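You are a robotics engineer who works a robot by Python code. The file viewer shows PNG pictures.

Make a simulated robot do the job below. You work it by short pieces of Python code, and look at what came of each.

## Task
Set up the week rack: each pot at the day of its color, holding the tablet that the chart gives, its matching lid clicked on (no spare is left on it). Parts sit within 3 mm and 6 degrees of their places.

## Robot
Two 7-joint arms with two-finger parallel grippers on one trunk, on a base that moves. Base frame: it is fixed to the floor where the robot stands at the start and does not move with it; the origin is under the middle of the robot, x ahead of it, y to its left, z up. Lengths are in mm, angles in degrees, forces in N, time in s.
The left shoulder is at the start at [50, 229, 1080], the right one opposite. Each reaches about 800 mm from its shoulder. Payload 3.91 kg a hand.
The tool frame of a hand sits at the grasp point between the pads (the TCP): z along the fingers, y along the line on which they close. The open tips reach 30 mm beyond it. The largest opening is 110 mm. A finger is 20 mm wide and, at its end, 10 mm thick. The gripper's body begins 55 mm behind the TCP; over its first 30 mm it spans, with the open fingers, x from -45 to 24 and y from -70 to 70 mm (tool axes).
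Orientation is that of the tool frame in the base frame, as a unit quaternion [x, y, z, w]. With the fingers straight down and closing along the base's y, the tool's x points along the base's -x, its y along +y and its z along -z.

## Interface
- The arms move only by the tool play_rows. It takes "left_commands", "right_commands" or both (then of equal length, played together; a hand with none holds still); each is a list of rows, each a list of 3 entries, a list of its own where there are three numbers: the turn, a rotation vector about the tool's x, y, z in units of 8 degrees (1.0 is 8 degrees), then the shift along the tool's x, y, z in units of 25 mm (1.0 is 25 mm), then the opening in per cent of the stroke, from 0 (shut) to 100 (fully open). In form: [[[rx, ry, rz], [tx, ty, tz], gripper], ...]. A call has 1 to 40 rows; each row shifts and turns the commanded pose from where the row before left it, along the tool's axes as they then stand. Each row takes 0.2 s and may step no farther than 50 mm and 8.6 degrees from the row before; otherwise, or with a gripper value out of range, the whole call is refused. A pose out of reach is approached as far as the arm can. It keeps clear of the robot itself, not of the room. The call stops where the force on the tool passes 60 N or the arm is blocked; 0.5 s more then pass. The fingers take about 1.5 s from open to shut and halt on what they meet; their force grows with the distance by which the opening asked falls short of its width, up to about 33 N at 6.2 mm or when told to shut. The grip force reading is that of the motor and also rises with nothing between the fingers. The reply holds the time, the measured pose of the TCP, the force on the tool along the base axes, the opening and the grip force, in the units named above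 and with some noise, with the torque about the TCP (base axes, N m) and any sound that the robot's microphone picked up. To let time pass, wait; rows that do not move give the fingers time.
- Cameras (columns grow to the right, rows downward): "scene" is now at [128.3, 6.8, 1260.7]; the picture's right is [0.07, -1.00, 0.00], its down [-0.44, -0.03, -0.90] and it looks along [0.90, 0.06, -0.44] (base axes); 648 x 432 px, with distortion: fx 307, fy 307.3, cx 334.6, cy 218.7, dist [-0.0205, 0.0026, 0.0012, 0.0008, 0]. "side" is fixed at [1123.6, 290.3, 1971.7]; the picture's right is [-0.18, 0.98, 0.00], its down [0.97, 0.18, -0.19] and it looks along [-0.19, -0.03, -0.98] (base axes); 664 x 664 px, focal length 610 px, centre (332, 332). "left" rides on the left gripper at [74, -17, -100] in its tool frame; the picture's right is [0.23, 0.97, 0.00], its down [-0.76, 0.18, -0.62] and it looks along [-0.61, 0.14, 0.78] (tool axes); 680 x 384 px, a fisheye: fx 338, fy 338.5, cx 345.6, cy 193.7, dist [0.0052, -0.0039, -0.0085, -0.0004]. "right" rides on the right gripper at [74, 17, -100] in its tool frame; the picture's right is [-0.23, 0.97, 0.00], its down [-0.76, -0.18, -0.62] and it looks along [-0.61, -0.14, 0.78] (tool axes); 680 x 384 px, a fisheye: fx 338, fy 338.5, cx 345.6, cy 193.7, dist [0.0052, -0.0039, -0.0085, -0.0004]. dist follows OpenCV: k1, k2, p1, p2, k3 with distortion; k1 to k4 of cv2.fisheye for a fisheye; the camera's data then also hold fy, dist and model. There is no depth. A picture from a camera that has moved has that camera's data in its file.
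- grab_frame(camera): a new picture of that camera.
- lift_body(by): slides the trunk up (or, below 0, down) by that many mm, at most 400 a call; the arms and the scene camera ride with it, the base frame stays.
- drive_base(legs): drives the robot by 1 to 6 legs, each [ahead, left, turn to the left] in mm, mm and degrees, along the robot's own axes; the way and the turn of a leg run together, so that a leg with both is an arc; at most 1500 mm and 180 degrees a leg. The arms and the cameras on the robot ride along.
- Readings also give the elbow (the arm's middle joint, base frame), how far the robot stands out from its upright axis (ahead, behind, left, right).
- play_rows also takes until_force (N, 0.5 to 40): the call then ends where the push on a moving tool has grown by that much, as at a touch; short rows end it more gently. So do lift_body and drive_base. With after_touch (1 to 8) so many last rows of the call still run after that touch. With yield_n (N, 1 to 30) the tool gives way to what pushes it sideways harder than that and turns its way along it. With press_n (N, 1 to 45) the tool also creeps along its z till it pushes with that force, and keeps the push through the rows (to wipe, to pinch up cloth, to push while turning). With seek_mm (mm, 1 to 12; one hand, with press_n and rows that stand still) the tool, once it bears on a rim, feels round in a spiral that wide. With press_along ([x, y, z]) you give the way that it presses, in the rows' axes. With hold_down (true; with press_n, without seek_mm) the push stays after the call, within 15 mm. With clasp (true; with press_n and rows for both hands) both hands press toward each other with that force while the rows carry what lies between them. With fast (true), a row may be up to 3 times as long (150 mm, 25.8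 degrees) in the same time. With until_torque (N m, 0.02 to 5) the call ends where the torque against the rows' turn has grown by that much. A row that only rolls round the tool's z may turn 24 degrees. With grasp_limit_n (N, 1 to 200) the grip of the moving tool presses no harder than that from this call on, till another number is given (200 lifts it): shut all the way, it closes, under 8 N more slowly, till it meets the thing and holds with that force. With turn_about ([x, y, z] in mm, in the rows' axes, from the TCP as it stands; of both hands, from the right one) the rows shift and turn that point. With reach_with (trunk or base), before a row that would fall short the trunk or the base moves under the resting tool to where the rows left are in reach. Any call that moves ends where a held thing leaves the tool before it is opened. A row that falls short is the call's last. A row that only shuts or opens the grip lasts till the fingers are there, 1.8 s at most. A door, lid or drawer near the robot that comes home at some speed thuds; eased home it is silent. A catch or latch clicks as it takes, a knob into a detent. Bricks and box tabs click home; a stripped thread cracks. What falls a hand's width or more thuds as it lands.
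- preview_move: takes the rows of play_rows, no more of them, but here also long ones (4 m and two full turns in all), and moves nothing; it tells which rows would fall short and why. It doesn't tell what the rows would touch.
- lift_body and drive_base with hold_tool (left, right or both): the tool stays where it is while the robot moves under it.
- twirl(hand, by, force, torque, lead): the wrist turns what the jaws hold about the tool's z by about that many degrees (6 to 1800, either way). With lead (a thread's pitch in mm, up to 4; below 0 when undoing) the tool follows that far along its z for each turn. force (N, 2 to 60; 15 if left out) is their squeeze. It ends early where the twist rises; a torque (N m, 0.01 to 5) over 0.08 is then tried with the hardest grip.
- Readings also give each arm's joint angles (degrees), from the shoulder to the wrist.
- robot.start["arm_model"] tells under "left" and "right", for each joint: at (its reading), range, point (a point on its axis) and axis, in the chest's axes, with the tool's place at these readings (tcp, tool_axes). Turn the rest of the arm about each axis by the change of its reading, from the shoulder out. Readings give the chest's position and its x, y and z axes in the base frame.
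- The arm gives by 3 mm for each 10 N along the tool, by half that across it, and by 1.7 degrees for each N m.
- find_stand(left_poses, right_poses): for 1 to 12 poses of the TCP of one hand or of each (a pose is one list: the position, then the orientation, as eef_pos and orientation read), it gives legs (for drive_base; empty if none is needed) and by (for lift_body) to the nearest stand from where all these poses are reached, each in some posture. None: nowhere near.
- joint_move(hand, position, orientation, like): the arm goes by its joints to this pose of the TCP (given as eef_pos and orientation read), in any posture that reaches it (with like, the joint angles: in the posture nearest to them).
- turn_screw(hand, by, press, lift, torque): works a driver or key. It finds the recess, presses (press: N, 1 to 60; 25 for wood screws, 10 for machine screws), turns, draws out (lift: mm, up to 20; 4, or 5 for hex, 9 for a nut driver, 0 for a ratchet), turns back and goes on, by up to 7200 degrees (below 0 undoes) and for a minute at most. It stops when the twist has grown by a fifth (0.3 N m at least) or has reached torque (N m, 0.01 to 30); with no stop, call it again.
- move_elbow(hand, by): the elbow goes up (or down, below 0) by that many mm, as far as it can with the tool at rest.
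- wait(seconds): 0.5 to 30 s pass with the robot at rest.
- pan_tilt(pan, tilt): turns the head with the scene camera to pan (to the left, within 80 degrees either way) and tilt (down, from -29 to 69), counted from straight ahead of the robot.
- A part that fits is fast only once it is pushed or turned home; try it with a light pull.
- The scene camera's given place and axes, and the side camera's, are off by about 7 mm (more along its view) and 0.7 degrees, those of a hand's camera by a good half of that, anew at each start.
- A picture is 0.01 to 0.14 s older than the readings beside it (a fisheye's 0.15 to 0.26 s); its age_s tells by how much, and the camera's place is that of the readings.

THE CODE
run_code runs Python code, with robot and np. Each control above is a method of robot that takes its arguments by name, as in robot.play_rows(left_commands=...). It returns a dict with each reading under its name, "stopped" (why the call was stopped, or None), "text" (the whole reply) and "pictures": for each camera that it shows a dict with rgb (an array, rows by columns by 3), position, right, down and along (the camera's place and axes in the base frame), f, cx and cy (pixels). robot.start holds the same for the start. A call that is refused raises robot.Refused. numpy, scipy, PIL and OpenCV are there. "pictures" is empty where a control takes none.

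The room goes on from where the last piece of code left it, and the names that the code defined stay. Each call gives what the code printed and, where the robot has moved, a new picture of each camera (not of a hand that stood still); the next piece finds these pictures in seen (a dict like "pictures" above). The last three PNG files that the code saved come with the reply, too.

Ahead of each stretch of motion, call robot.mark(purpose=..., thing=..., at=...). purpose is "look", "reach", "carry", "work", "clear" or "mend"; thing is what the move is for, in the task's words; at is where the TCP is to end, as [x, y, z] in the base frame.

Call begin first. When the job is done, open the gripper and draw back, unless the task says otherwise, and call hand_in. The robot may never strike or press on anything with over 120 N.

Request:
begin()

```text
The code runs in /workdir/runs/start0.
t: 0.0
left_eef_pos: [529.5, 221.4, 1077.2]
left_orientation: [-0.001, 1.0, 0.0, 0.0]
left_ft_force: [0.3, 0.7, -0.1]
left_torque: [0.02, -0.02, 0.04]
left_grip_width: 110.0
left_gripper_force: 0.0
left_joint angles: [109.8, 34.7, -87.3, 72.5, -78.1, 108.0, -139.8]
left_elbow: [298.8, 388.5, 1169.4]
right_eef_pos: [319.1, -150.0, 1106.9]
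right_orientation: [0.0, 1.0, 0.0, -0.001]
right_ft_force: [0.2, 0.2, -0.1]
right_torque: [-0.02, 0.01, 0.02]
right_grip_width: 109.9
right_gripper_force: 0.0
right_joint angles: [-17.6, 145.6, 50.2, 116.6, -35.7, 81.1, -124.0]
right_elbow: [142.1, -392.2, 1330.7]
trunk travel left (down, up): [-300.0, 203.0]
robot x, y, heading: [-2.6, 1.5, -0.3]
stands out: [578.0, 295.0, 452.0, 463.0]
chest position: [0.2, 0.4, 1079.7]
chest axes: [[1.0, 0.0, 0.0], [0.0, 1.0, 0.0], [0.0, 0.0, 1.0]]
head pan, tilt: [3.9, 26.0]
at 0 s; pictures: scene, right, left, side
```

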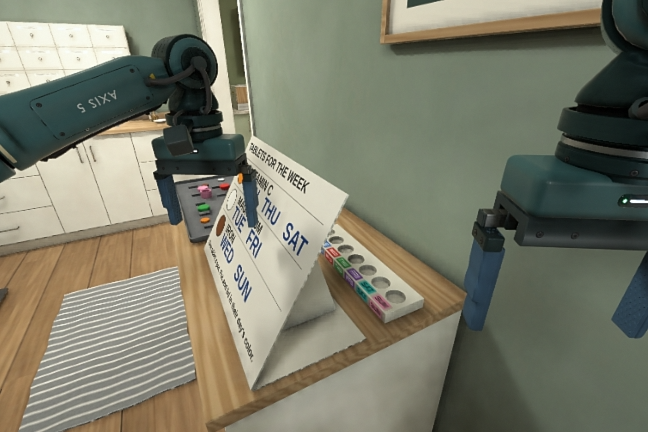

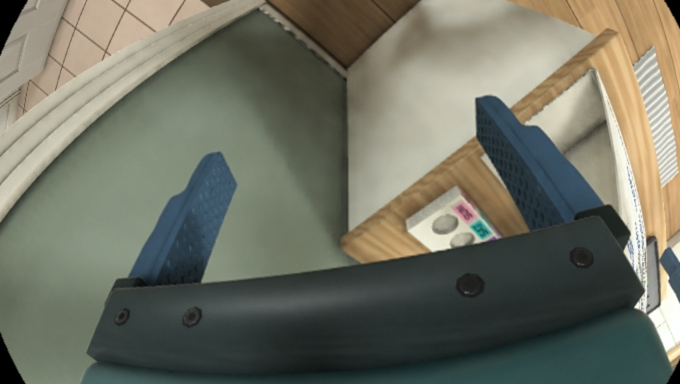

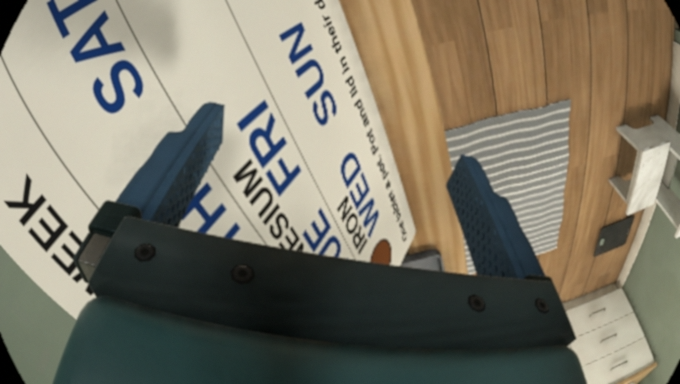

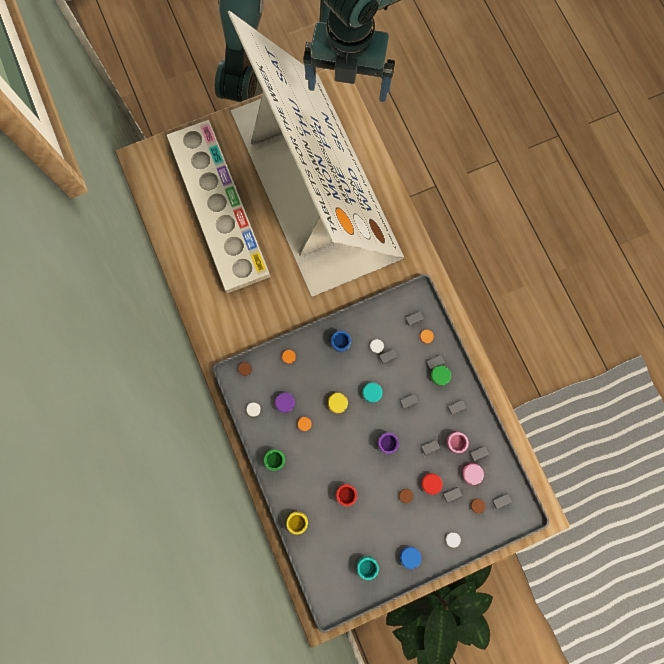

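```python
import cv2, json
from PIL import Image
S=robot.start
print(S.keys())
for k,v in S['pictures'].items():
    print(k,{a:(b if a!='rgb' else b.shape) for a,b in v.items()})
print(S['arm_model'])
def save(img,name,scale=1,crop=None):
    a=img
    if crop: a=a[crop[1]:crop[3],crop[0]:crop[2]]
    if scale!=1: a=cv2.resize(a,None,fx=scale,fy=scale,interpolation=cv2.INTER_CUBIC)
    Image.fromarray(a).save(name)
P=S['pictures']
save(P['side']['rgb'],'a.png',3,(200,260,570,650))
save(P['side']['rgb'],'b.png',4,(140,0,430,310))
save(P['scene']['rgb'],'c.png',4,(150,120,470,420))
```

```text
dict_keys(['stopped', 'text', 't', 'left_eef_pos', 'left_orientation', 'left_ft_force', 'left_torque', 'left_grip_width', 'left_gripper_force', 'left_joint angles', 'left_elbow', 'right_eef_pos', 'right_orientation', 'right_ft_force', 'right_torque', 'right_grip_width', 'right_gripper_force', 'right_joint angles', 'right_elbow', 'trunk travel left (down, up)', 'robot x, y, heading', 'stands out', 'chest position', 'chest axes', 'head pan, tilt', 'pictures', 'arm_model'])
scene {'position': array([ 128.3,    6.8, 1260.7]), 'right': array([ 0.068 , -0.9977,  0.    ]), 'down': array([-0.4378, -0.0299, -0.8986]), 'along': array([ 0.8965,  0.0611, -0.4388]), 'f': 307.0, 'cx': 334.6, 'cy': 218.7, 'fy': 307.3, 'dist': array([-0.0205,  0.0026,  0.0012,  0.0008,  0.    ]), 'model': 'radial', 'age_s': 0.035, 'rgb': (432, 648, 3)}
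right {'position': array([ 243.8, -132.9, 1208.2]), 'right': array([2.257e-01, 9.742e-01, 4.000e-04]), 'down': array([ 0.7607, -0.1764,  0.6247]), 'along': array([ 0.6086, -0.1406, -0.7809]), 'f': 338.0, 'cx': 345.6, 'cy': 193.7, 'fy': 338.5, 'dist': array([ 0.0052, -0.0039, -0.0085, -0.0004]), 'model': 'fisheye', 'age_s': 0.251, 'rgb': (384, 680, 3)}
left {'position': array([ 457.4,  204.1, 1177.5]), 'right': array([-2.278e-01,  9.738e-01, -7.000e-04]), 'down': array([0.7607, 0.1784, 0.6242]), 'along': array([ 0.6079,  0.1416, -0.7813]), 'f': 338.0, 'cx': 345.6, 'cy': 193.7, 'fy': 338.5, 'dist': array([ 0.0052, -0.0039, -0.0085, -0.0004]), 'model': 'fisheye', 'age_s': 0.188, 'rgb': (384, 680, 3)}
side {'position': array([1123.6,  290.3, 1971.7]), 'right': array([-0.1794,  0.9838,  0.    ]), 'down': array([ 0.9656,  0.1761, -0.1913]), 'along': array([-0.1882, -0.0343, -0.9815]), 'f': 610.1, 'cx': 332.0, 'cy': 332.0, 'age_s': 0.042, 'rgb': (664, 664, 3)}
{'left': {'at': [109.82, 34.66, -87.33, 72.47, -78.15, 108.03, -139.84], 'range': [[-66.0, 170.0], [-23.0, 147.0], [-147.0, 147.0], [2.0, 144.0], [-164.0, 164.0], [-115.0, 115.0], [-172.0, 172.0]], 'point': [[50.0, 164.6, 0.0], [50.0, 229.0, 0.0], [122.0, 281.9, 25.9], [300.3, 388.9, 91.2], [381.7, 345.9, 124.8], [530.2, 221.0, 187.9], [530.2, 221.0, 132.9]], 'axis': [[0.0, -1.0, 0.0], [-0.3391, 0.0, 0.9408], [-0.7738, -0.5687, -0.2789], [0.3637, -0.0384, -0.9307], [-0.7276, 0.6122, -0.3095], [0.6439, 0.7651, -0.0006], [0.0003, 0.0005, 1.0]], 'slides': [False, False, False, False, False, False, False], 'tcp': [530.1, 220.9, -2.1], 'tool_axes': [[-1.0, -0.0012, 0.0003], [-0.0012, 1.0, -0.0005], [-0.0003, -0.0005, -1.0]]}, 'right': {'at': [-17.55, 145.55, 50.2, 116.58, -35.68, 81.12, -123.99], 'range': [[-66.0, 170.0], [-23.0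, 147.0], [-147.0, 147.0], [2.0, 144.0], [-164.0, 164.0], [-115.0, 115.0], [-172.0, 172.0]], 'point': [[50.0, -164.6, 0.0], [50.0, -229.0, 0.0], [73.1, -281.6, 73.1], [141.9, -391.7, 248.2], [206.0, -317.4, 249.4], [318.5, -150.2, 218.0], [318.5, -150.2, 163.0]], 'axis': [[0.0, -1.0, 0.0], [-0.9534, 0.0, 0.3016], [0.2487, -0.5656, 0.7863], [-0.6233, 0.5279, 0.5769], [0.5517, 0.8197, -0.154], [-0.8295, 0.5585, 0.0007], [-0.0003, 0.0007, -1.0]], 'slides': [False, False, False, False, False, False, False], 'tcp': [318.5, -150.1, 28.0], 'tool_axes': [[-1.0, -0.0007, 0.0003], [-0.0007, 1.0, 0.0007], [-0.0003, 0.0007, -1.0]]}}
at 0 s; pictures: a.png, b.png, c.png
```

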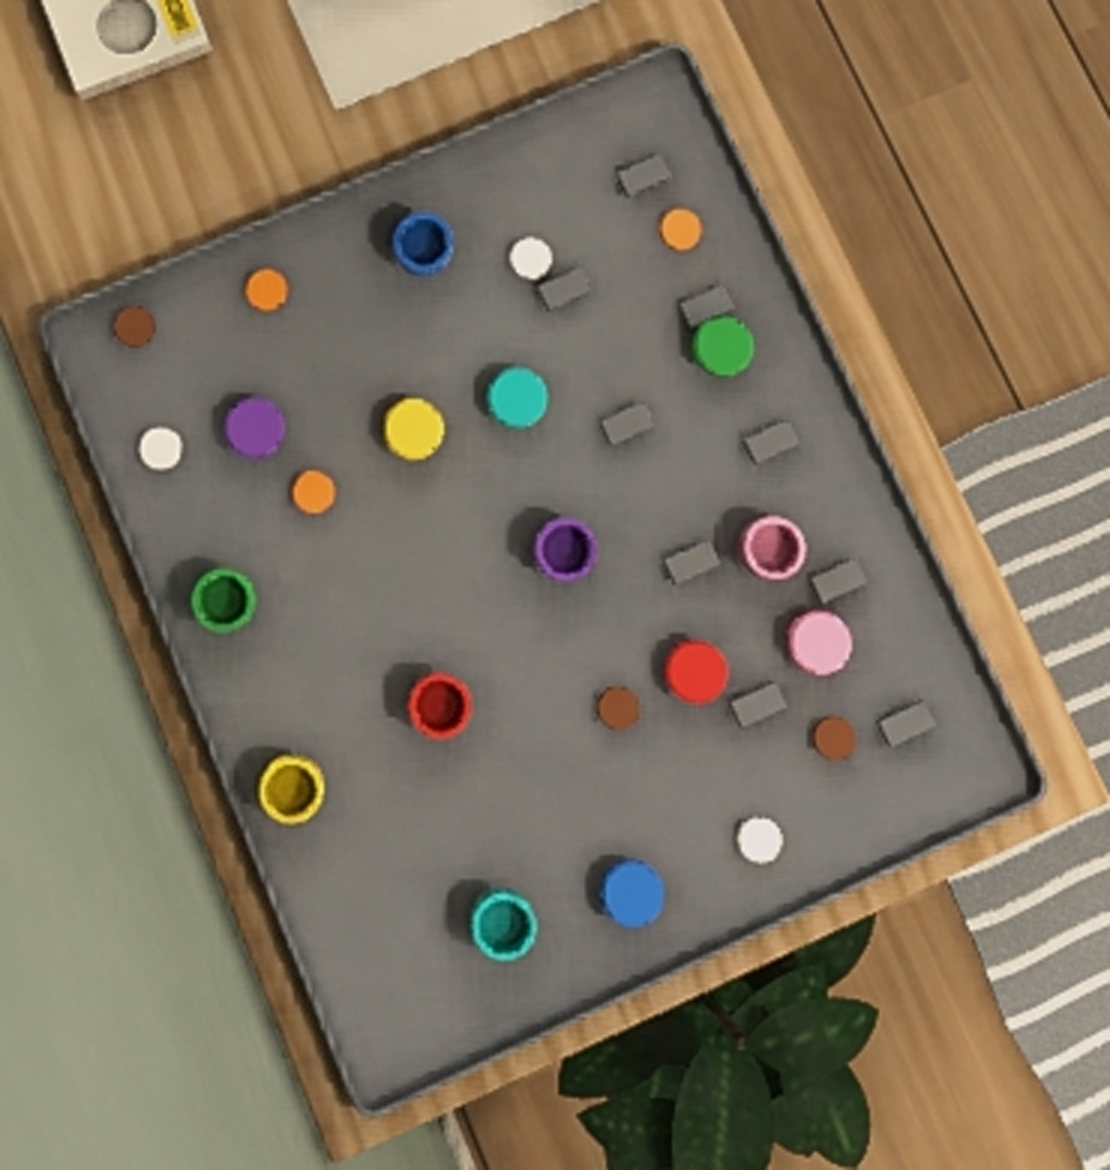

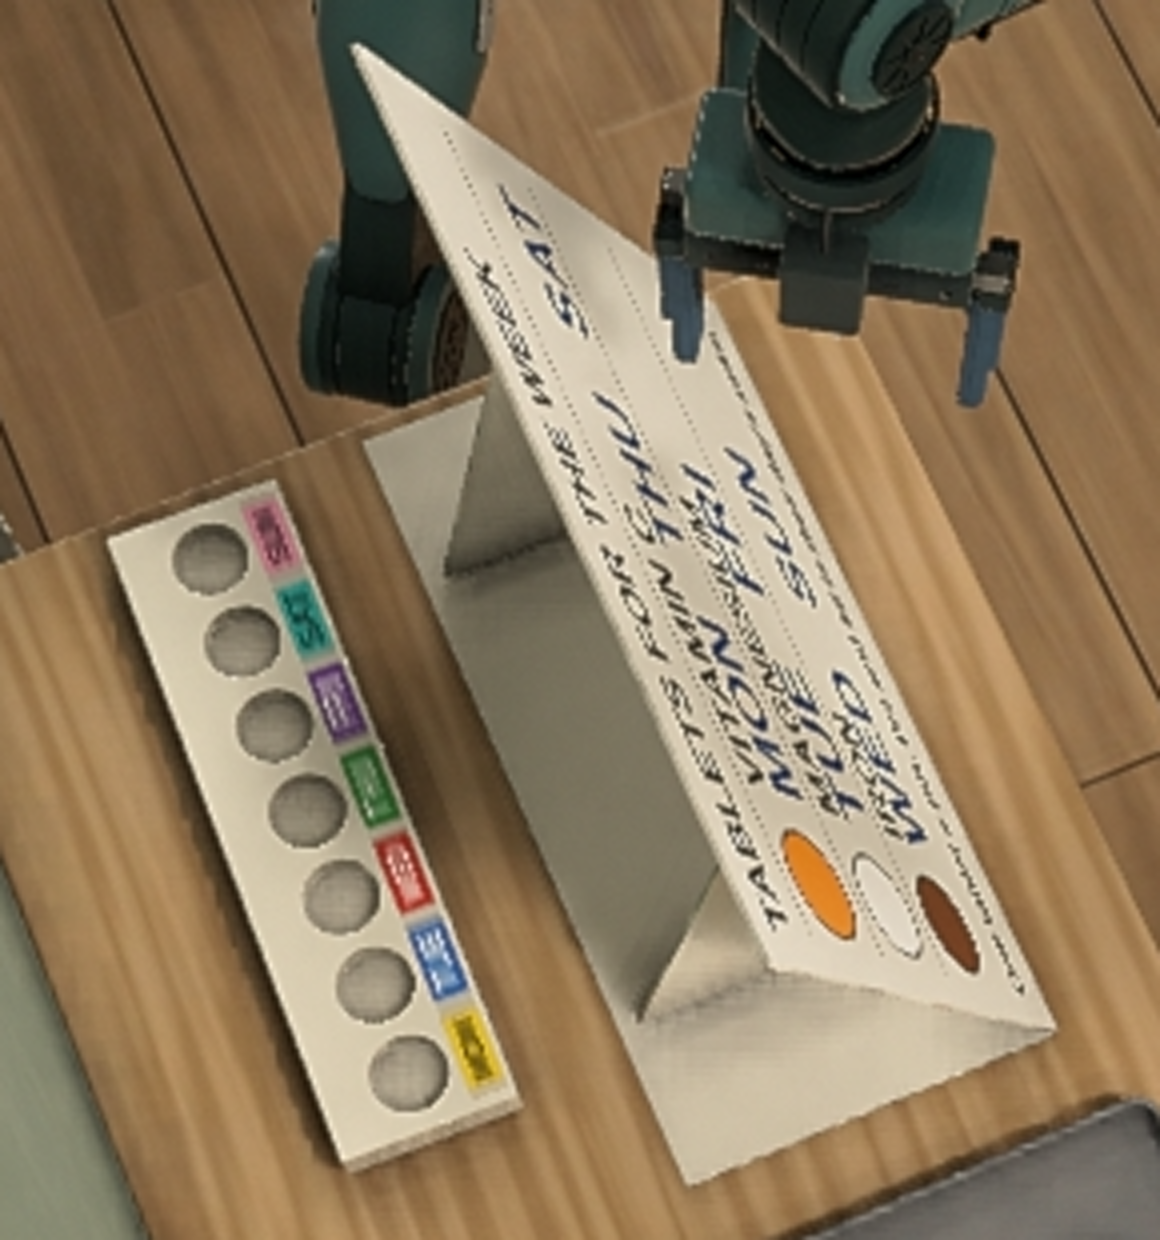

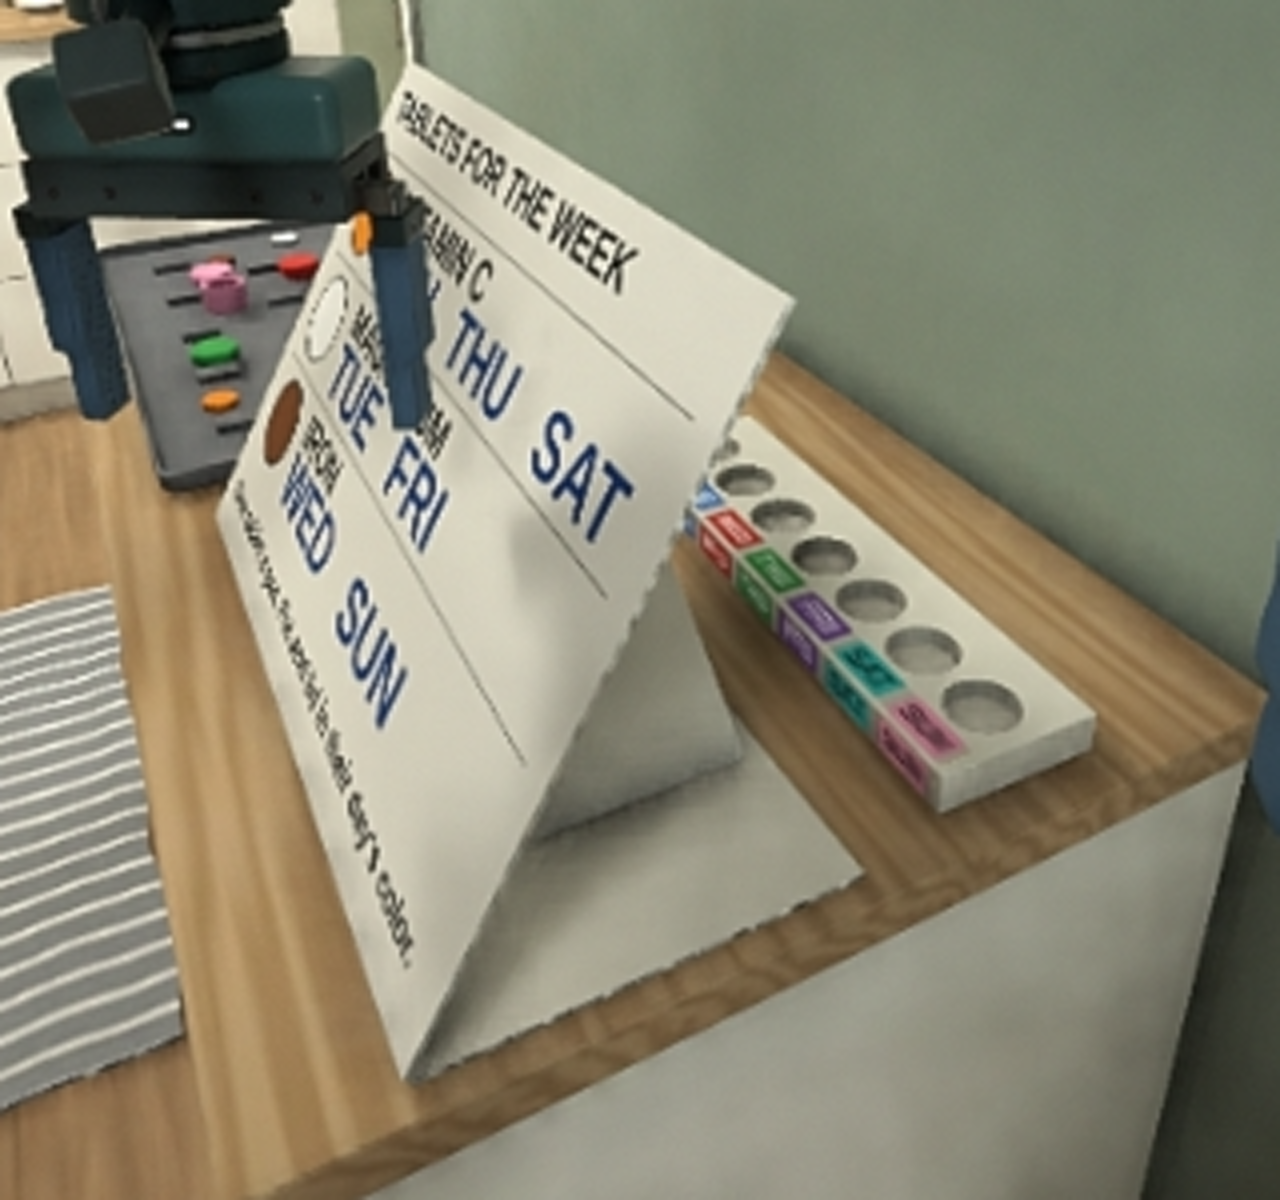

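```python
from scipy.spatial.transform import Rotation as Rot
from scipy.optimize import least_squares
np.set_printoptions(precision=1,suppress=True,linewidth=160)
def Kof(c): return np.array([[c['f'],0,c['cx']],[0,c.get('fy',c['f']),c['cy']],[0,0,1.]])
def Rof(c):
    M=np.array([c['right'],c['down'],c['along']],float).T
    u,s,vt=np.linalg.svd(M); return u@vt
def ray(c,uv):
    uv=np.array(uv,float).reshape(-1,1,2)
    m=c.get('model')
    if m=='fisheye': n=cv2.fisheye.undistortPoints(uv,Kof(c),np.array(c['dist'],float))
    elif m=='radial': n=cv2.undistortPoints(uv,Kof(c),np.array(c['dist'],float))
    else: n=cv2.undistortPoints(uv,Kof(c),None)
    n=n.reshape(-1,2); d=np.c_[n,np.ones(len(n))]@Rof(c).T
    d/=np.linalg.norm(d,axis=1)[:,None]
    return d[0] if len(d)==1 else d
def proj(c,X):
    X=np.array(X,float).reshape(-1,3); Y=(X-c['position'])@Rof(c)
    m=c.get('model')
    if m=='fisheye':
        r=np.hypot(Y[:,0],Y[:,1]); th=np.arctan2(r,Y[:,2]); k=c['dist']
        td=th*(1+k[0]*th**2+k[1]*th**4+k[2]*th**6+k[3]*th**8)
        s=td/np.maximum(r,1e-9)
        uv=np.c_[c['f']*s*Y[:,0]+c['cx'],c['fy']*s*Y[:,1]+c['cy']]
    else:
        uv=cv2.projectPoints(Y.reshape(-1,1,3),np.zeros(3),np.zeros(3),Kof(c),np.array(c['dist'],float) if m=='radial' else None)[0].reshape(-1,2)
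    return uv[0] if len(uv)==1 else uv
def onz(c,uv,z):
    d=np.atleast_2d(ray(c,uv)); p=c['position']; X=p+d*((z-p[2])/d[:,2])[:,None]
    return X[0] if len(X)==1 else X
def tri(obs):
    A=np.zeros((3,3));b=np.zeros(3);L=[]
    for c,uv in obs:
        d=ray(c,uv);M=np.eye(3)-np.outer(d,d);A+=M;b+=M@c['position'];L.append((M,c['position']))
    X=np.linalg.solve(A,b)
    return X,[round(float(np.linalg.norm(M@(X-p))),1) for M,p in L]
sd=P['side'];sc=P['scene']
fb=lambda x,y:(140+(x+.5)/4-.5,(y+.5)/4-.5)
fc=lambda x,y:(150+(x+.5)/4-.5,120+(y+.5)/4-.5)
fa=lambda x,y:(200+(x+.5)/3-.5,260+(y+.5)/3-.5)
pts={'chart top near':((355,45),(795,298)),'chart top far':((772,968),(412,62)),'chart bot far':((1055,1028),(217,518)),'base near back':((365,441),(864,874)),
'rack near back':((108,537),(1096,714)),'rack near front':((275,482),(940,780)),'SUN':((210,559),(982,706)),'SAT':((242,641),(923,650)),'FRI':((274,725),(871,600)),'THU':((307,810),(824,555)),'WED':((341,896),(783,516)),'TUE':((375,985),(745,480)),
'orange dot':((820,884),(362,232)),'brown dot':((948,924),(283,422))}
for k,(b,c) in pts.items(): print(k,*tri([(sd,fb(*b)),(sc,fc(*c))]))
for k,(a,c) in {'orange':((681,229),(220,400)),'green':((723,346),(215,347)),'pinkpot':((773,547),(224,283)),'red lid':((697,672),(298,262)),'white':((760,839),(284,236))}.items(): print(k,*tri([(sd,fa(*a)),(sc,fc(*c))]))
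print('corner',*tri([(sd,(117,150)),(sc,(467,293))]))
```

```text
chart top near [ 482.    10.5 1122.8] [3.5, 3.5]
chart top far [ 828.3  240.2 1125.1] [2.8, 2.8]
chart bot far [742.6 362.8 867.4] [4.9, 4.9]
base near back [501.9 -23.7 860.4] [4.5, 4.5]
rack near back [ 585.9 -131.3  879.5] [3.6, 3.6]
rack near front [541.  -57.2 877.1] [4.9, 4.9]
SUN [588.  -79.4 879.5] [4.1, 4.1]
SAT [627.4 -54.5 880.4] [4.1, 4.1]
FRI [667.1 -29.7 881. ] [4.0, 4.0]
THU [706.7  -4.7 882. ] [4.0, 4.0]
WED [745.9  20.  882.1] [3.6, 3.6]
TUE [786.   44.9 882.4] [3.6, 3.6]
orange dot [ 760.7  251.8 1045.5] [7.1, 7.1]
brown dot [729.3 303.6 941.9] [4.6, 4.6]
orange [887.5 427.6 874. ] [4.1, 4.1]
green [955.7 461.4 884.4] [3.9, 3.9]
pinkpot [1068.2  505.2  892.9] [3.2, 3.2]
red lid [1146.2  473.5  884.4] [3.0, 3.0]
white [1231.6  523.2  879.2] [2.7, 2.7]
corner [ 628.4 -226.7  861.5] [3.3, 3.3]
at 0 s; pictures: none, as the robot has not moved
```

```python
ang=np.radians(32.1); O=np.array([628.4,-226.7,0]); U=np.array([np.cos(ang),np.sin(ang),0]); V=np.array([-np.sin(ang),np.cos(ang),0]); Z=np.array([0,0,1.])
def toC(X): X=np.array(X,float)-O; return np.stack([X@U,X@V,X@Z],-1)
def frC(c): c=np.array(c,float); return O+c[...,0:1]*U+c[...,1:2]*V+c[...,2:3]*Z
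items={'pot_blue':(423,243),'pot_purple':(566,549),'pot_pink':(773,547),'pot_green':(223,600),'pot_red':(440,706),'pot_yellow':(291,789),'pot_teal':(504,925),
'lid_purple':(255,427),'lid_yellow':(414,428),'lid_teal':(518,397),'lid_green':(723,346),'lid_red':(697,672),'lid_pink':(820,643),'lid_blue':(633,894),
'or1':(266,289),'or2':(314,492),'or3':(681,229),'wh1':(531,258),'wh2':(160,448),'wh3':(760,839),'br1':(134,326),'br2':(618,708),'br3':(833,738)}
for k,a in items.items():
    z=890 if k[:3]=='pot' else 880 if k[:3]=='lid' else 873
    print(k,toC(onz(sd,fa(*a),z)))
for k,a in {'t1':(42,320),'t2':(685,42),'t3':(1047,795),'t4':(365,1118)}.items(): print(k,toC(onz(sd,fa(*a),872)))
for k,a in {'c_far_wall':(311,646),'c_far_front':(569,526),'c_near_front':(343,68),'cw':(117,150)}.items(): print(k,toC(onz(sd,a,861)))
for k,(b,c) in pts.items(): print(k,toC(tri([(sd,fb(*b)),(sc,fc(*c))])[0]))
print('wheel',onz(sd,(235,100),80),onz(sd,(217,80),80),onz(sd,(258,80),80))
print('robot',toC([0,0,0]))
print('frame corner',toC(tri([(sd,(82,195)),(sc,(382,43))])[0]),tri([(sd,(82,195)),(sc,(382,43))]))
print('rug',toC(onz(sd,[(515,408),(642,357)],0)))
print('plant',toC(onz(sd,[(440,600),(490,610)],400)))
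```

```text
pot_blue [519.  261.6 890. ]
pot_purple [717.6 271.3 890. ]
pot_pink [761.2 383.6 890. ]
pot_green [670.8  75.8 890. ]
pot_red [772.4 170.1 890. ]
pot_yellow [783.3  74.5 890. ]
pot_teal [895.7 158.9 890. ]
lid_purple [583.4 128.2 880. ]
lid_yellow [619.  215.7 880. ]
lid_teal [624.9 280.2 880. ]
lid_green [642.3 406.  880. ]
lid_red [810.6 315.6 880. ]
lid_pink [822.1 388.5 880. ]
lid_blue [909.3 233.  880. ]
or1 [507.2 163.9 873. ]
or2 [631.7 146.7 873. ]
or3 [566.6 412.6 873. ]
wh1 [549.2 320.6 873. ]
wh2 [573.4  70.8 873. ]
wh3 [910.1 312.8 873. ]
br1 [498.8  81.7 873. ]
br2 [813.  265.7 873. ]
br3 [874.7 374.8 873. ]
t1 [474.5  31.1 872. ]
t2 [458.5 462.4 872. ]
t3 [949.5 476.5 872. ]
t4 [964.7  47.6 872. ]
c_far_wall [980.9  22.3 861. ]
c_far_front [967.3 511.5 861. ]
c_near_front [ -4.5 477.8 861. ]
cw [ -2.9  -2.7 861. ]
chart top near [   2.1  278.7 1122.8]
chart top far [ 417.5  289.3 1125.1]
chart bot far [410.  438.7 867.4]
base near back [  0.7 239.2 860.4]
rack near back [ 14.7 103.4 879.5]
rack near front [ 16.  190.  877.1]
SUN [ 44.1 146.2 879.5]
SAT [ 90.7 146.5 880.4]
FRI [137.5 146.3 881. ]
THU [184.3 146.5 882. ]
WED [230.6 146.5 882.1]
TUE [277.8 146.4 882.4]
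orange dot [ 366.3  335.1 1045.5]
brown dot [367.3 395.6 941.9]
wheel [  26.9 -246.1   80. ] [ -36.  -322.7   80. ] [ -61.2 -184.2   80. ]
robot [-411.9  526.     0. ]
frame corner [ 319.7   15.2 1313.2] (array([ 891.1,  -43.9, 1313.2]), [0.3, 0.3])
rug [[ 786.6  771.4    0. ]
 [ 790.1 1226.9    0. ]]
plant [[1119.6  286.1  400. ]
 [1185.   389.   400. ]]
at 0 s; pictures: none, as the robot has not moved
```

```python
ang=np.radians(33.7); O=np.array([627,-230.5,0]); U=np.array([np.cos(ang),np.sin(ang),0]); V=np.array([-np.sin(ang),np.cos(ang),0])
def Rtool(yawC,tilt=0):
    # yawC: direction (deg, counter frame) of the tool's x (camera side); tilt>0: finger tips lean away from the camera side
    a=np.radians(yawC); x=np.cos(a)*U+np.sin(a)*V; z=-Z; y=np.cross(z,x)
    R=np.c_[x,y,z]
    return R@Rot.from_euler('y',-tilt,degrees=True).as_matrix()
def pose(c,yaw,tilt=0): return list(map(float,frC(c)))+list(map(float,Rot.from_matrix(Rtool(yaw,tilt)).as_quat()))
print(Rtool(90,20))
for k,a in items.items():
    z=890 if k[:3]=='pot' else 880 if k[:3]=='lid' else 873
    print(k,toC(onz(sd,fa(*a),z)))
for k,(b,c) in pts.items(): print(k,toC(tri([(sd,fb(*b)),(sc,fc(*c))])[0]))
for name,kw in {'R rack':dict(right_poses=[pose([50,146,900],90),pose([330,140,900],90)]),
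 'L tray':dict(left_poses=[pose([500,70,880],90),pose([790,55,880],90),pose([915,290,880],90)]),
 'R tray':dict(right_poses=[pose([500,70,880],90),pose([790,55,880],90),pose([915,290,880],90)]),
 'R both':dict(right_poses=[pose([50,146,900],90),pose([330,140,900],90),pose([500,70,880],90),pose([790,55,880],90),pose([915,290,880],90)]),
 }.items():
    try:
        r=robot.find_stand(**kw); print(name,r['text'] if isinstance(r,dict) else r)
    except Exception as e: print(name,e)
```

```text
[[-0.5  0.8  0.2]
 [ 0.8  0.6 -0.3]
 [-0.3  0.  -0.9]]
pot_blue [529.4 249.4 890. ]
pot_purple [728.1 253.6 890. ]
pot_pink [774.8 364.6 890. ]
pot_green [675.9  59.4 890. ]
pot_red [780.1 150.9 890. ]
pot_yellow [788.3  55.  890. ]
pot_teal [903.1 136.2 890. ]
lid_purple [590.1 114.2 880. ]
lid_yellow [628.1 200.7 880. ]
lid_teal [635.8 265.  880. ]
lid_green [656.6 390.3 880. ]
lid_red [822.4 295.2 880. ]
lid_pink [835.9 367.8 880. ]
lid_blue [918.7 209.9 880. ]
or1 [514.9 152.  873. ]
or2 [638.8 131.4 873. ]
or3 [581.2 399.  873. ]
wh1 [561.2 307.5 873. ]
wh2 [578.4  57.1 873. ]
wh3 [921.8 289.7 873. ]
br1 [504.1  70.1 873. ]
br2 [823.4 245.3 873. ]
br3 [888.1 352.6 873. ]
chart top near [  13.1  281.  1122.8]
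chart top far [ 428.7  279.9 1125.1]
chart bot far [425.4 429.5 867.4]
base near back [ 10.6 241.4 860.4]
rack near back [ 20.8 105.4 879.5]
rack near front [ 24.6 191.9 877.1]
SUN [ 51.4 147.3 879.5]
SAT [ 98.  146.2 880.4]
FRI [144.8 144.8 881. ]
THU [191.6 143.6 882. ]
WED [237.9 142.4 882.1]
TUE [285.1 140.9 882.4]
orange dot [ 378.8  327.1 1045.5]
brown dot [381.5 387.6 941.9]
R rack legs: [[300.0, 525.0, 0.0], [0.0, 0.0, 15.0]]
by: 0.0
L tray legs: None
by: None
R tray legs: [[750.0, 825.0, 0.0], [0.0, 0.0, 15.0]]
by: 0.0
R both legs: None
by: None
at 0 s; pictures: scene, side
```

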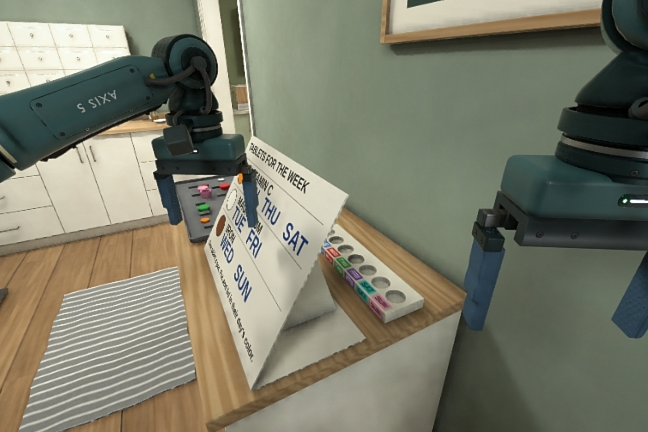

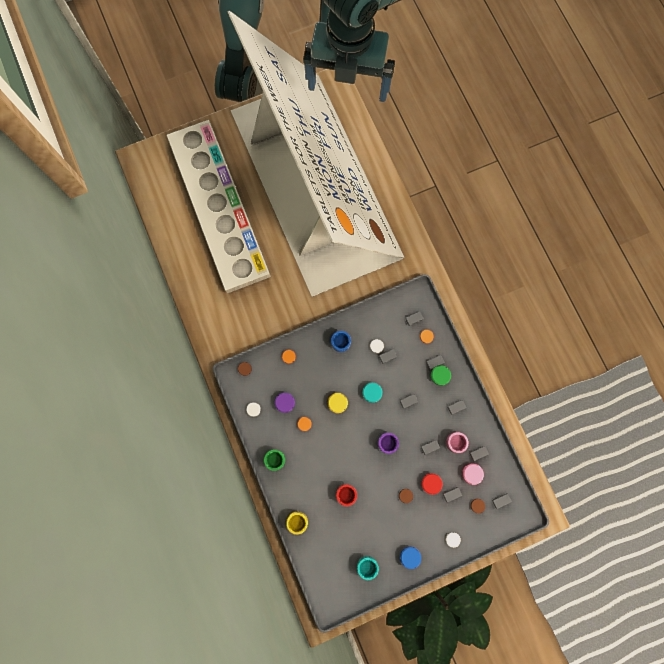

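```python
def standC(r):
    if r.get('legs') is None: return None
    x,y,h=0,0,0
    for a,l,t in r['legs']:
        hh=np.radians(h); x+=a*np.cos(hh)-l*np.sin(hh); y+=a*np.sin(hh)+l*np.cos(hh); h+=t
    return toC([x,y,0])[:2],round(h-33.7,1),r['by']
import time
for v in (330,280,230,180,130,80):
    t=time.time()
    r=robot.find_stand(left_poses=[pose([850,v,900],-90)],right_poses=[pose([500,v,900],-90)])
    print(v,standC(r),r['legs'],round(time.time()-t,1))
for v in (250,150,100,50,20):
    r=robot.find_stand(right_poses=[pose([700,v,900],-90)]); print('R',v,standC(r))
    r=robot.find_stand(left_poses=[pose([700,v,900],-90)]); print('L',v,standC(r))
```

```text
330 (array([688. , 809.9]), -93.7, 0.0) [[750.0, 825.0, 0.0], [0.0, 0.0, -60.0]] 0.2
280 (array([688. , 809.9]), -93.7, 0.0) [[750.0, 825.0, 0.0], [0.0, 0.0, -60.0]] 0.2
230 (array([688. , 809.9]), -93.7, 0.0) [[750.0, 825.0, 0.0], [0.0, 0.0, -60.0]] 0.2
180 None None 0.2
130 None None 0.2
80 None None 0.2
R 250 (array([417.6, 809.9]), -18.7, 0.0)
L 250 (array([417.6, 809.9]), -93.7, 0.0)
R 150 (array([521.6, 830.7]), -18.7, 0.0)
L 150 (array([417.6, 809.9]), -123.7, 0.0)
R 100 (array([688. , 809.9]), -18.7, 0.0)
L 100 (array([417.6, 809.9]), -123.7, 0.0)
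R 50 (array([688. , 809.9]), -18.7, 0.0)
L 50 None
R 20 (array([688. , 809.9]), -18.7, 0.0)
L 20 None
at 0 s; pictures: scene, side
```

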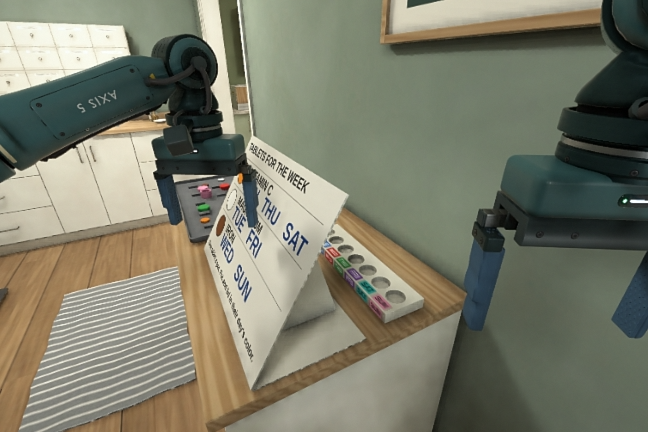

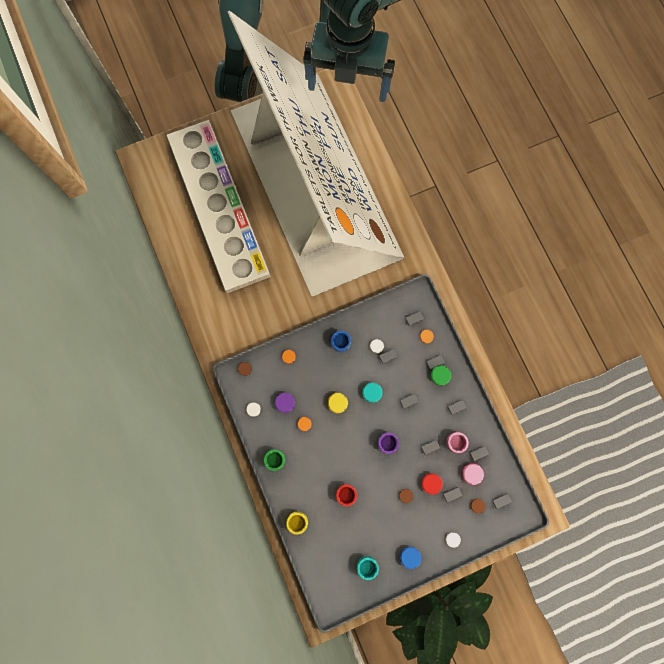

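```python
im=sd['rgb'].copy()
big=cv2.resize(im[0:160,150:500],None,fx=4,fy=4,interpolation=cv2.INTER_CUBIC)
for X in [(0,0,0),(0,260,0),(0,-260,0),(300,0,0),(0,260,150),(0,-260,150),(200,0,500),(200,0,800)]:
    p=proj(sd,X); q=(int((p[0]-150)*4),int(p[1]*4)); cv2.circle(big,q,5,(255,0,0),-1); cv2.putText(big,str(X),q,0,0.5,(255,255,0),1); print(X,p)
Image.fromarray(big).save('a.png')
r=robot.preview_move(right_commands=[[[0,0,0],[0,0,-1],100]]); print(r.keys()); print(r['text'])
```

```text
(0, 0, 0) [308.2 117.3]
(0, 260, 0) [380.8 129.4]
(0, -260, 0) [236.3 105.3]
(300, 0, 0) [292.  195.7]
(0, 260, 150) [384.4 105.8]
(0, -260, 150) [229.3  80.1]
(200, 0, 500) [287.1  84.2]
(200, 0, 800) [277.2   3.2]
dict_keys(['stopped', 'text', 'every row is in reach', 'pictures'])
every row is in reach
at 0 s; pictures: scene, side, a.png
```

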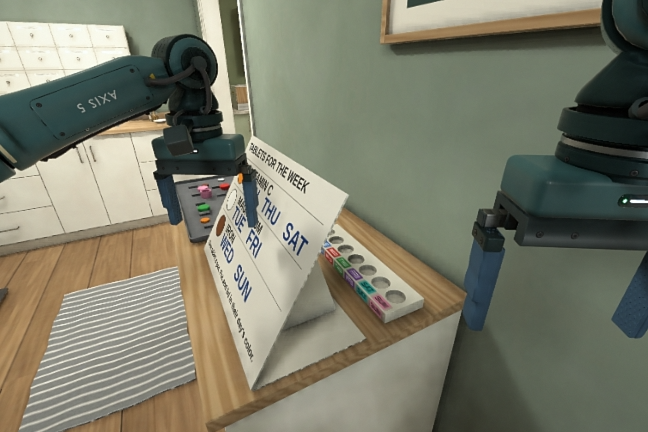

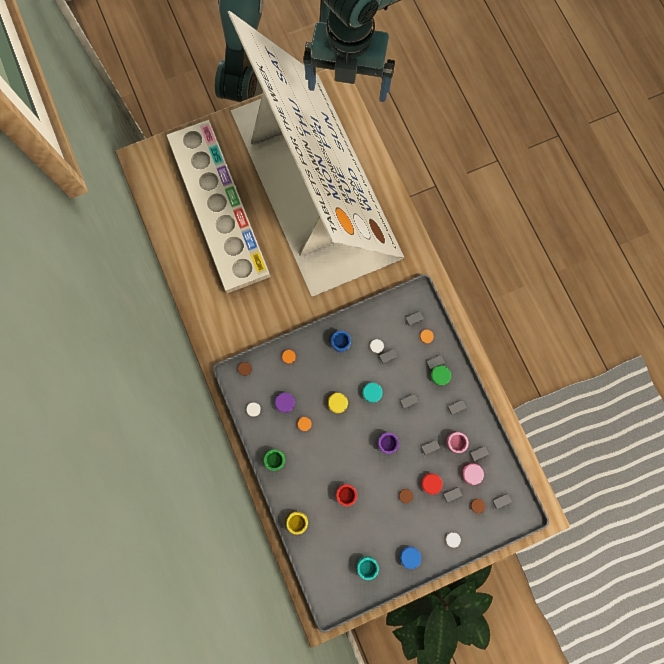

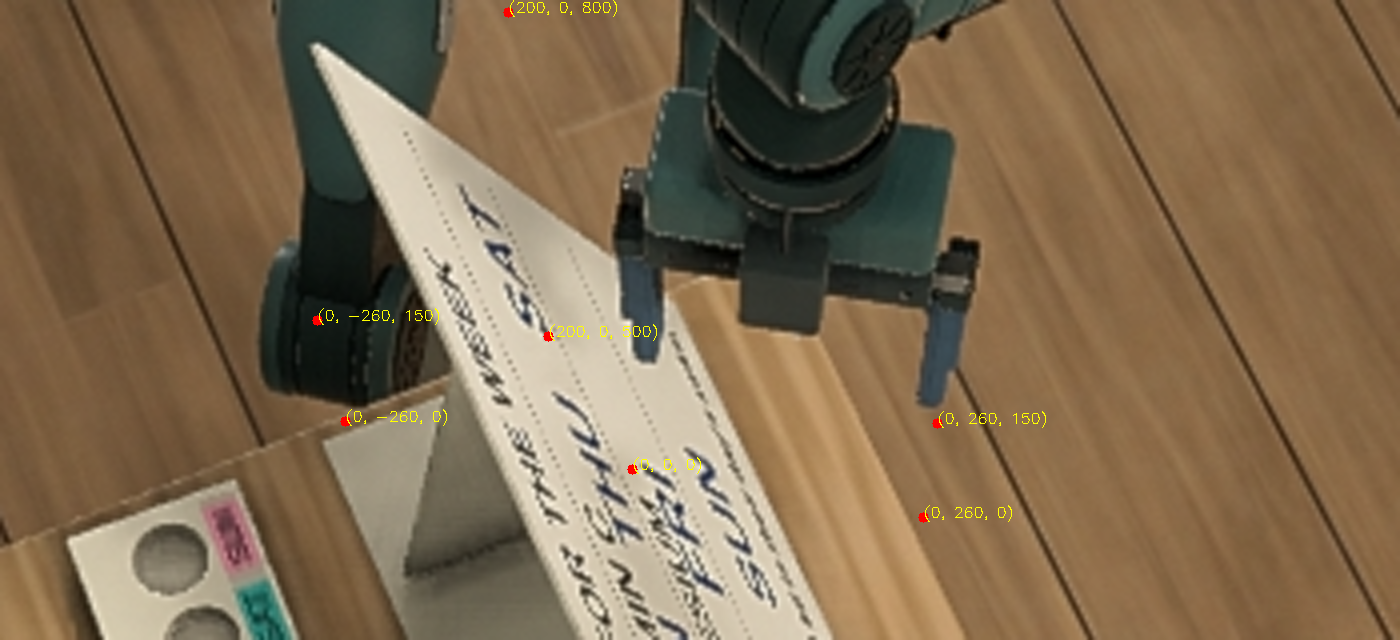

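```python
AM=S['arm_model']
def fk(hand,q):
    m=AM[hand]; R=np.eye(3); t=np.zeros(3); pts=[]; axs=[]
    for i in range(7):
        p=np.array(m['point'][i]); a=np.array(m['axis'][i]); a=a/np.linalg.norm(a)
        pts.append(R@p+t); axs.append(R@a)
        th=np.radians(q[i]-m['at'][i]); Kx=np.array([[0,-a[2],a[1]],[a[2],0,-a[0]],[-a[1],a[0],0]])
        Ri=np.eye(3)+np.sin(th)*Kx+(1-np.cos(th))*Kx@Kx
        t=R@(p-Ri@p)+t; R=R@Ri
    return R@np.array(m['tcp'])+t, R@np.array(m['tool_axes']).T, np.array(pts), np.array(axs)
lo=np.array([r[0] for r in AM['right']['range']]); hi=np.array([r[1] for r in AM['right']['range']])
p,R,pt,ax=fk('right',AM['right']['at']); print(p,np.linalg.norm(pt[3]-pt[1]),np.linalg.norm(pt[5]-pt[3]))
for q4 in (2,10,20,30,45,60):
    q=list(AM['right']['at']); q[3]=q4; pt=fk('right',q)[2]; print(q4,np.linalg.norm(pt[5]-pt[1]))
for q in ([0,0,0,0,0,0,0],[0,90,0,0,0,0,0],[90,0,0,0,0,0,0],[0,90,0,60,0,0,0],[0,90,90,60,0,0,0]):
    p,R,pt,ax=fk('right',q); print(q,pt[3],pt[5],p)
def chest(u,v,h,z):
    a=np.radians(h)+ang; return frC([u,v,z]),Rot.from_euler('z',a).as_matrix()
def ik(hand,pc,Rc,q0,wel=0.0,it=60):
    q=np.array(q0,float)
    for k in range(it):
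        p,R,pt,ax=fk(hand,q)
        e=np.r_[(pc-p)/300,Rot.from_matrix(Rc@R.T).as_rotvec()]
        J=np.r_[(np.cross(ax,p-pt)/300).T,ax.T]
        if np.linalg.norm(e)<1e-3: break
        dq=J.T@np.linalg.solve(J@J.T+1e-3*np.eye(6),e)
        s=np.abs(dq).max()
        if s>0.3: dq*=0.3/s
        q=np.clip(q+np.degrees(dq),lo,hi)
    return q,np.linalg.norm(e)
def segdist(a,b,c,d):
    s=np.linspace(0,1,25)[:,None]; A=a+(b-a)*s; w=d-c; tt=np.clip((A-c)@w/(w@w),0,1)[:,None]
    return np.linalg.norm(A-(c+tt*w),axis=1).min()
CH=[frC([13,281,1125]),frC([429,280,1125]),frC([426,430,865]),frC([12,430,865])]
def clear(pt,cp,cR):
    W=pt@cR.T+cp; d=1e9
    for a,b in ((W[1],W[3]),(W[3],W[5])):
        d=min(d,segdist(a,b,CH[0],CH[1]),segdist(a,b,CH[1],CH[2]))
    return d,W
rng=np.random.default_rng(0)
def sols(st,c,yaw,tilt=0,n=25):
    cp,cR=chest(*st); pc=cR.T@(frC(c)-cp); Rc=cR.T@Rtool(yaw,tilt); out=[]
    for i in range(n):
        q,e=ik('right',pc,Rc,rng.uniform(lo,hi))
        if e<3e-3:
            pt=fk('right',q)[2]; d,W=clear(pt,cp,cR); out.append((d,W[3][2],q,np.minimum(q-lo,hi-q).min()))
    return sorted(out,key=lambda o:-o[0])
for st in [(600,800,-20,1280),(650,800,-40,1280)]:
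  for c,yaw in [([331,140,915],0),([331,140,915],180),([191,144,915],0),([191,144,915],180),([788,55,905],90),([788,55,905],-90),([903,136,905],90)]:
    o=sols(st,c,yaw); print(st,c,yaw,len(o))
    for s in o[:3]: print('    ',round(s[0]),round(s[1]),s[2],round(s[3]))
```

```text
[ 318.5 -150.1   28. ] 310.67690612596226 300.70226138158654
2 610.6785768468084
10 611.2322102954796
20 607.7388172150537
30 599.6214282078386
45 578.920128346512
60 548.3166448932477
[0, 0, 0, 0, 0, 0, 0] [  69.9 -229.  -310. ] [  49.9 -229.  -610.1] [  50.  -229.  -800.1]
[0, 90, 0, 0, 0, 0, 0] [  70. -539.    0.] [  50.  -839.1    0. ] [   50.  -1029.1    -0. ]
[90, 0, 0, 0, 0, 0, 0] [ 360.  -229.    19.9] [ 660.1 -229.    -0.1] [ 850.1 -229.    -0. ]
[0, 90, 0, 60, 0, 0, 0] [  70. -539.    0.] [ 319.8 -706.4    0. ] [ 484.4 -801.3   -0.1]
[0, 90, 90, 60, 0, 0, 0] [  50. -539.   20.] [  50.  -706.3  269.9] [  50.1 -801.2  434.5]
(600, 800, -20, 1280) [331, 140, 915] 0 14
     110 1319 [ 140.5   76.4  100.    71.1   47.9   41.9 -146.8] 25
     110 1327 [ 154.8   76.7   90.9   71.1   40.3   39.5 -143. ] 15
     108 1299 [ 113.5   74.1  115.8   71.1 -117.7  -47.9   27.2] 31
(600, 800, -20, 1280) [331, 140, 915] 180 16
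     110 1315 [-47.3 104.  -75.1  71.1  52.   43.4  31.3] 19
     110 1333 [168.6  76.5  82.1  71.1  32.5  37.5  41.3] 1
     110 1308 [124.   75.3 110.1  71.1  56.6  45.3  29.4] 37
(600, 800, -20, 1280) [191, 144, 915] 0 15
     66 1225 [ 142.1  100.6   70.7   35.  -112.7  -65.    31.1] 28
     61 1214 [ 154.8  102.    48.9   35.    76.9   67.9 -149.9] 15
     59 1210 [158.5 102.8  41.7  35.  -99.4 -69.   29.9] 11
(600, 800, -20, 1280) [191, 144, 915] 180 13
     71 1239 [-61.5  79.5 -72.1  34.9  52.2  61.2  33.7] 4
     71 1236 [ 122.5  100.3  101.4   35.  -125.   -61.9 -146.9] 25
     67 1225 [ -39.1   79.5 -107.4   34.9   66.5   64.8   31.3] 27
(600, 800, -20, 1280) [788, 55, 905] 90 15
     310 1181 [ 69.7  24.8 102.1  39.7 -80.4 -73.9   2.2] 38
     299 1147 [ 60.3  24.5  81.7  39.7 -56.9 -82.1   5.4] 33
     299 1146 [ 59.9  24.6  80.9  39.7 -56.  -82.4   5.6] 33
(600, 800, -20, 1280) [788, 55, 905] -90 10
     312 1198 [ 73.8  26.  111.3  39.6  88.7  69.9   1.9] 36
     310 1182 [ 69.9  24.8 102.4  39.7  99.2  73.8   2.1] 38
     306 1250 [ 86.9  35.3 147.   39.6  43.3  56.2   8.8] 0
(600, 800, -20, 1280) [903, 136, 905] 90 10
     346 1185 [ 72.5   7.9  99.7  46.4 -82.  -73.   13. ] 31
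     332 1124 [  57.3    9.9   65.2   46.5  133.5   87.2 -160.1] 12
     283 1255 [  87.3   47.8 -136.9   46.4  -52.9   55.5 -122.5] 10
(650, 800, -40, 1280) [331, 140, 915] 0 16
     103 1324 [ -66.   119.7  -42.9   67.8   34.4   40.  -134.7] 0
     103 1325 [ -65.3  119.4  -42.7   67.8 -146.9  -39.7   46. ] 1
     103 1331 [ 120.    63.4  138.2   67.8   23.4   37.9 -128.7] 9
(650, 800, -40, 1280) [331, 140, 915] 180 18
     102 1333 [ -55.9  114.6  -41.4   67.8 -164.   -37.  -124.4] 0
     102 1333 [ -55.9  114.6  -41.4   67.8 -164.   -37.  -124.4] 0
     100 1294 [ 98.5  51.8 131.5  67.8  61.2  49.3  33.3] 16
(650, 800, -40, 1280) [191, 144, 915] 0 17
     65 1258 [  61.    89.1 -147.    33.9   -4.9   55.7 -126.5] 0
     64 1257 [  36.8   89.4 -121.2   34.    -6.7   55.7 -125.9] 26
     64 1257 [ 170.    90.6  107.1   33.9   -8.6   55.8 -125.3] 0
(650, 800, -40, 1280) [191, 144, 915] 180 12
     64 1257 [  3.1  89.4 -86.4  33.9  -8.1  55.8  54.5] 32
     64 1257 [ -4.3  89.4 -78.8  33.9  -8.3  55.8  54.6] 32
     63 1257 [-58.1  88.9 -22.1  34.1 -11.8  55.9  55.7] 8
(650, 800, -40, 1280) [788, 55, 905] 90 0
(650, 800, -40, 1280) [788, 55, 905] -90 0
(650, 800, -40, 1280) [903, 136, 905] 90 8
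     304 1183 [  71.     5.2   79.6   12.   105.9   73.9 -147.7] 10
     302 1193 [  76.6    8.1  147.    10.9   36.9   67.9 -145.1] 0
     300 1177 [  67.6    7.1   42.2   11.9  143.    77.2 -145.4] 10
at 0 s; pictures: none, as the robot has not moved
```

```python
def show(r,keys=('t','right_eef_pos','right_orientation','right_ft_force','right_torque','right_grip_width','right_gripper_force','right_joint angles','right_elbow','robot x, y, heading','chest position','stands out','trunk travel left (down, up)')):
    print('stopped:',r['stopped'])
    for k in keys:
        if k in r: print(' ',k,r[k])
w1=frC([-250,880,0]); w2=frC([600,830,0]); print(w1,w2)
robot.mark(purpose='reach',thing='pots on the tray',at=[float(w2[0]+319),float(w2[1]-150),1307.])
r=robot.lift_body(by=200); show(r)
r=robot.drive_base(legs=[[float(w1[0]),float(w1[1]),0],[float(w2[0]-w1[0]),float(w2[1]-w1[1]),0]]); print(r['text'])
r=robot.pan_tilt(pan=-55,tilt=50); LAST=r
```

```text
[-69.3 362.9   0. ] [665.7 792.9   0. ]
stopped: None
  t 3.0
  right_eef_pos [317.9, -149.5, 1307.2]
  right_orientation [0.0, 1.0, 0.0, -0.001]
  right_ft_force [0.2, 0.8, 0.9]
  right_torque [0.04, -0.01, 0.04]
  right_grip_width 109.9
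  right_gripper_force 0.1
  right_joint angles [-17.6, 145.5, 50.2, 116.7, -35.7, 81.0, -124.0]
  right_elbow [142.4, -397.3, 1529.1]
  robot x, y, heading [-2.6, 1.5, -0.3]
  chest position [0.4, 0.3, 1279.9]
  stands out [578.0, 295.0, 453.0, 463.0]
  trunk travel left (down, up) [-500.0, 3.0]
t: 11.2
left_eef_pos: [1192.4, 1016.6, 1277.5]
left_orientation: [-0.003, 1.0, 0.0, 0.0]
left_ft_force: [0.0, -0.2, 0.3]
left_torque: [0.02, 0.01, 0.02]
left_grip_width: 110.0
left_gripper_force: 0.1
left_joint angles: [109.9, 34.7, -87.3, 72.5, -78.1, 108.0, -139.8]
left_elbow: [964.7, 1179.1, 1372.0]
right_eef_pos: [981.5, 643.4, 1308.3]
right_orientation: [-0.002, 1.0, 0.001, 0.0]
right_ft_force: [0.1, -0.2, 0.5]
right_torque: [-0.01, 0.0, 0.02]
right_grip_width: 109.9
right_gripper_force: 0.0
right_joint angles: [-17.5, 145.6, 50.2, 116.6, -35.7, 81.1, -124.0]
right_elbow: [804.9, 401.6, 1527.5]
trunk travel left (down, up): [-500.0, 3.0]
robot x, y, heading: [665.3, 794.1, 0.2]
stands out: [578.0, 295.0, 453.0, 462.0]
chest position: [663.1, 793.8, 1280.3]
chest axes: [[1.0, 0.0032, -0.0004], [-0.0032, 1.0, -0.0003], [0.0004, 0.0003, 1.0]]
head pan, tilt: [3.9, 26.0]
at 13 s; pictures: scene, right, left, side
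```

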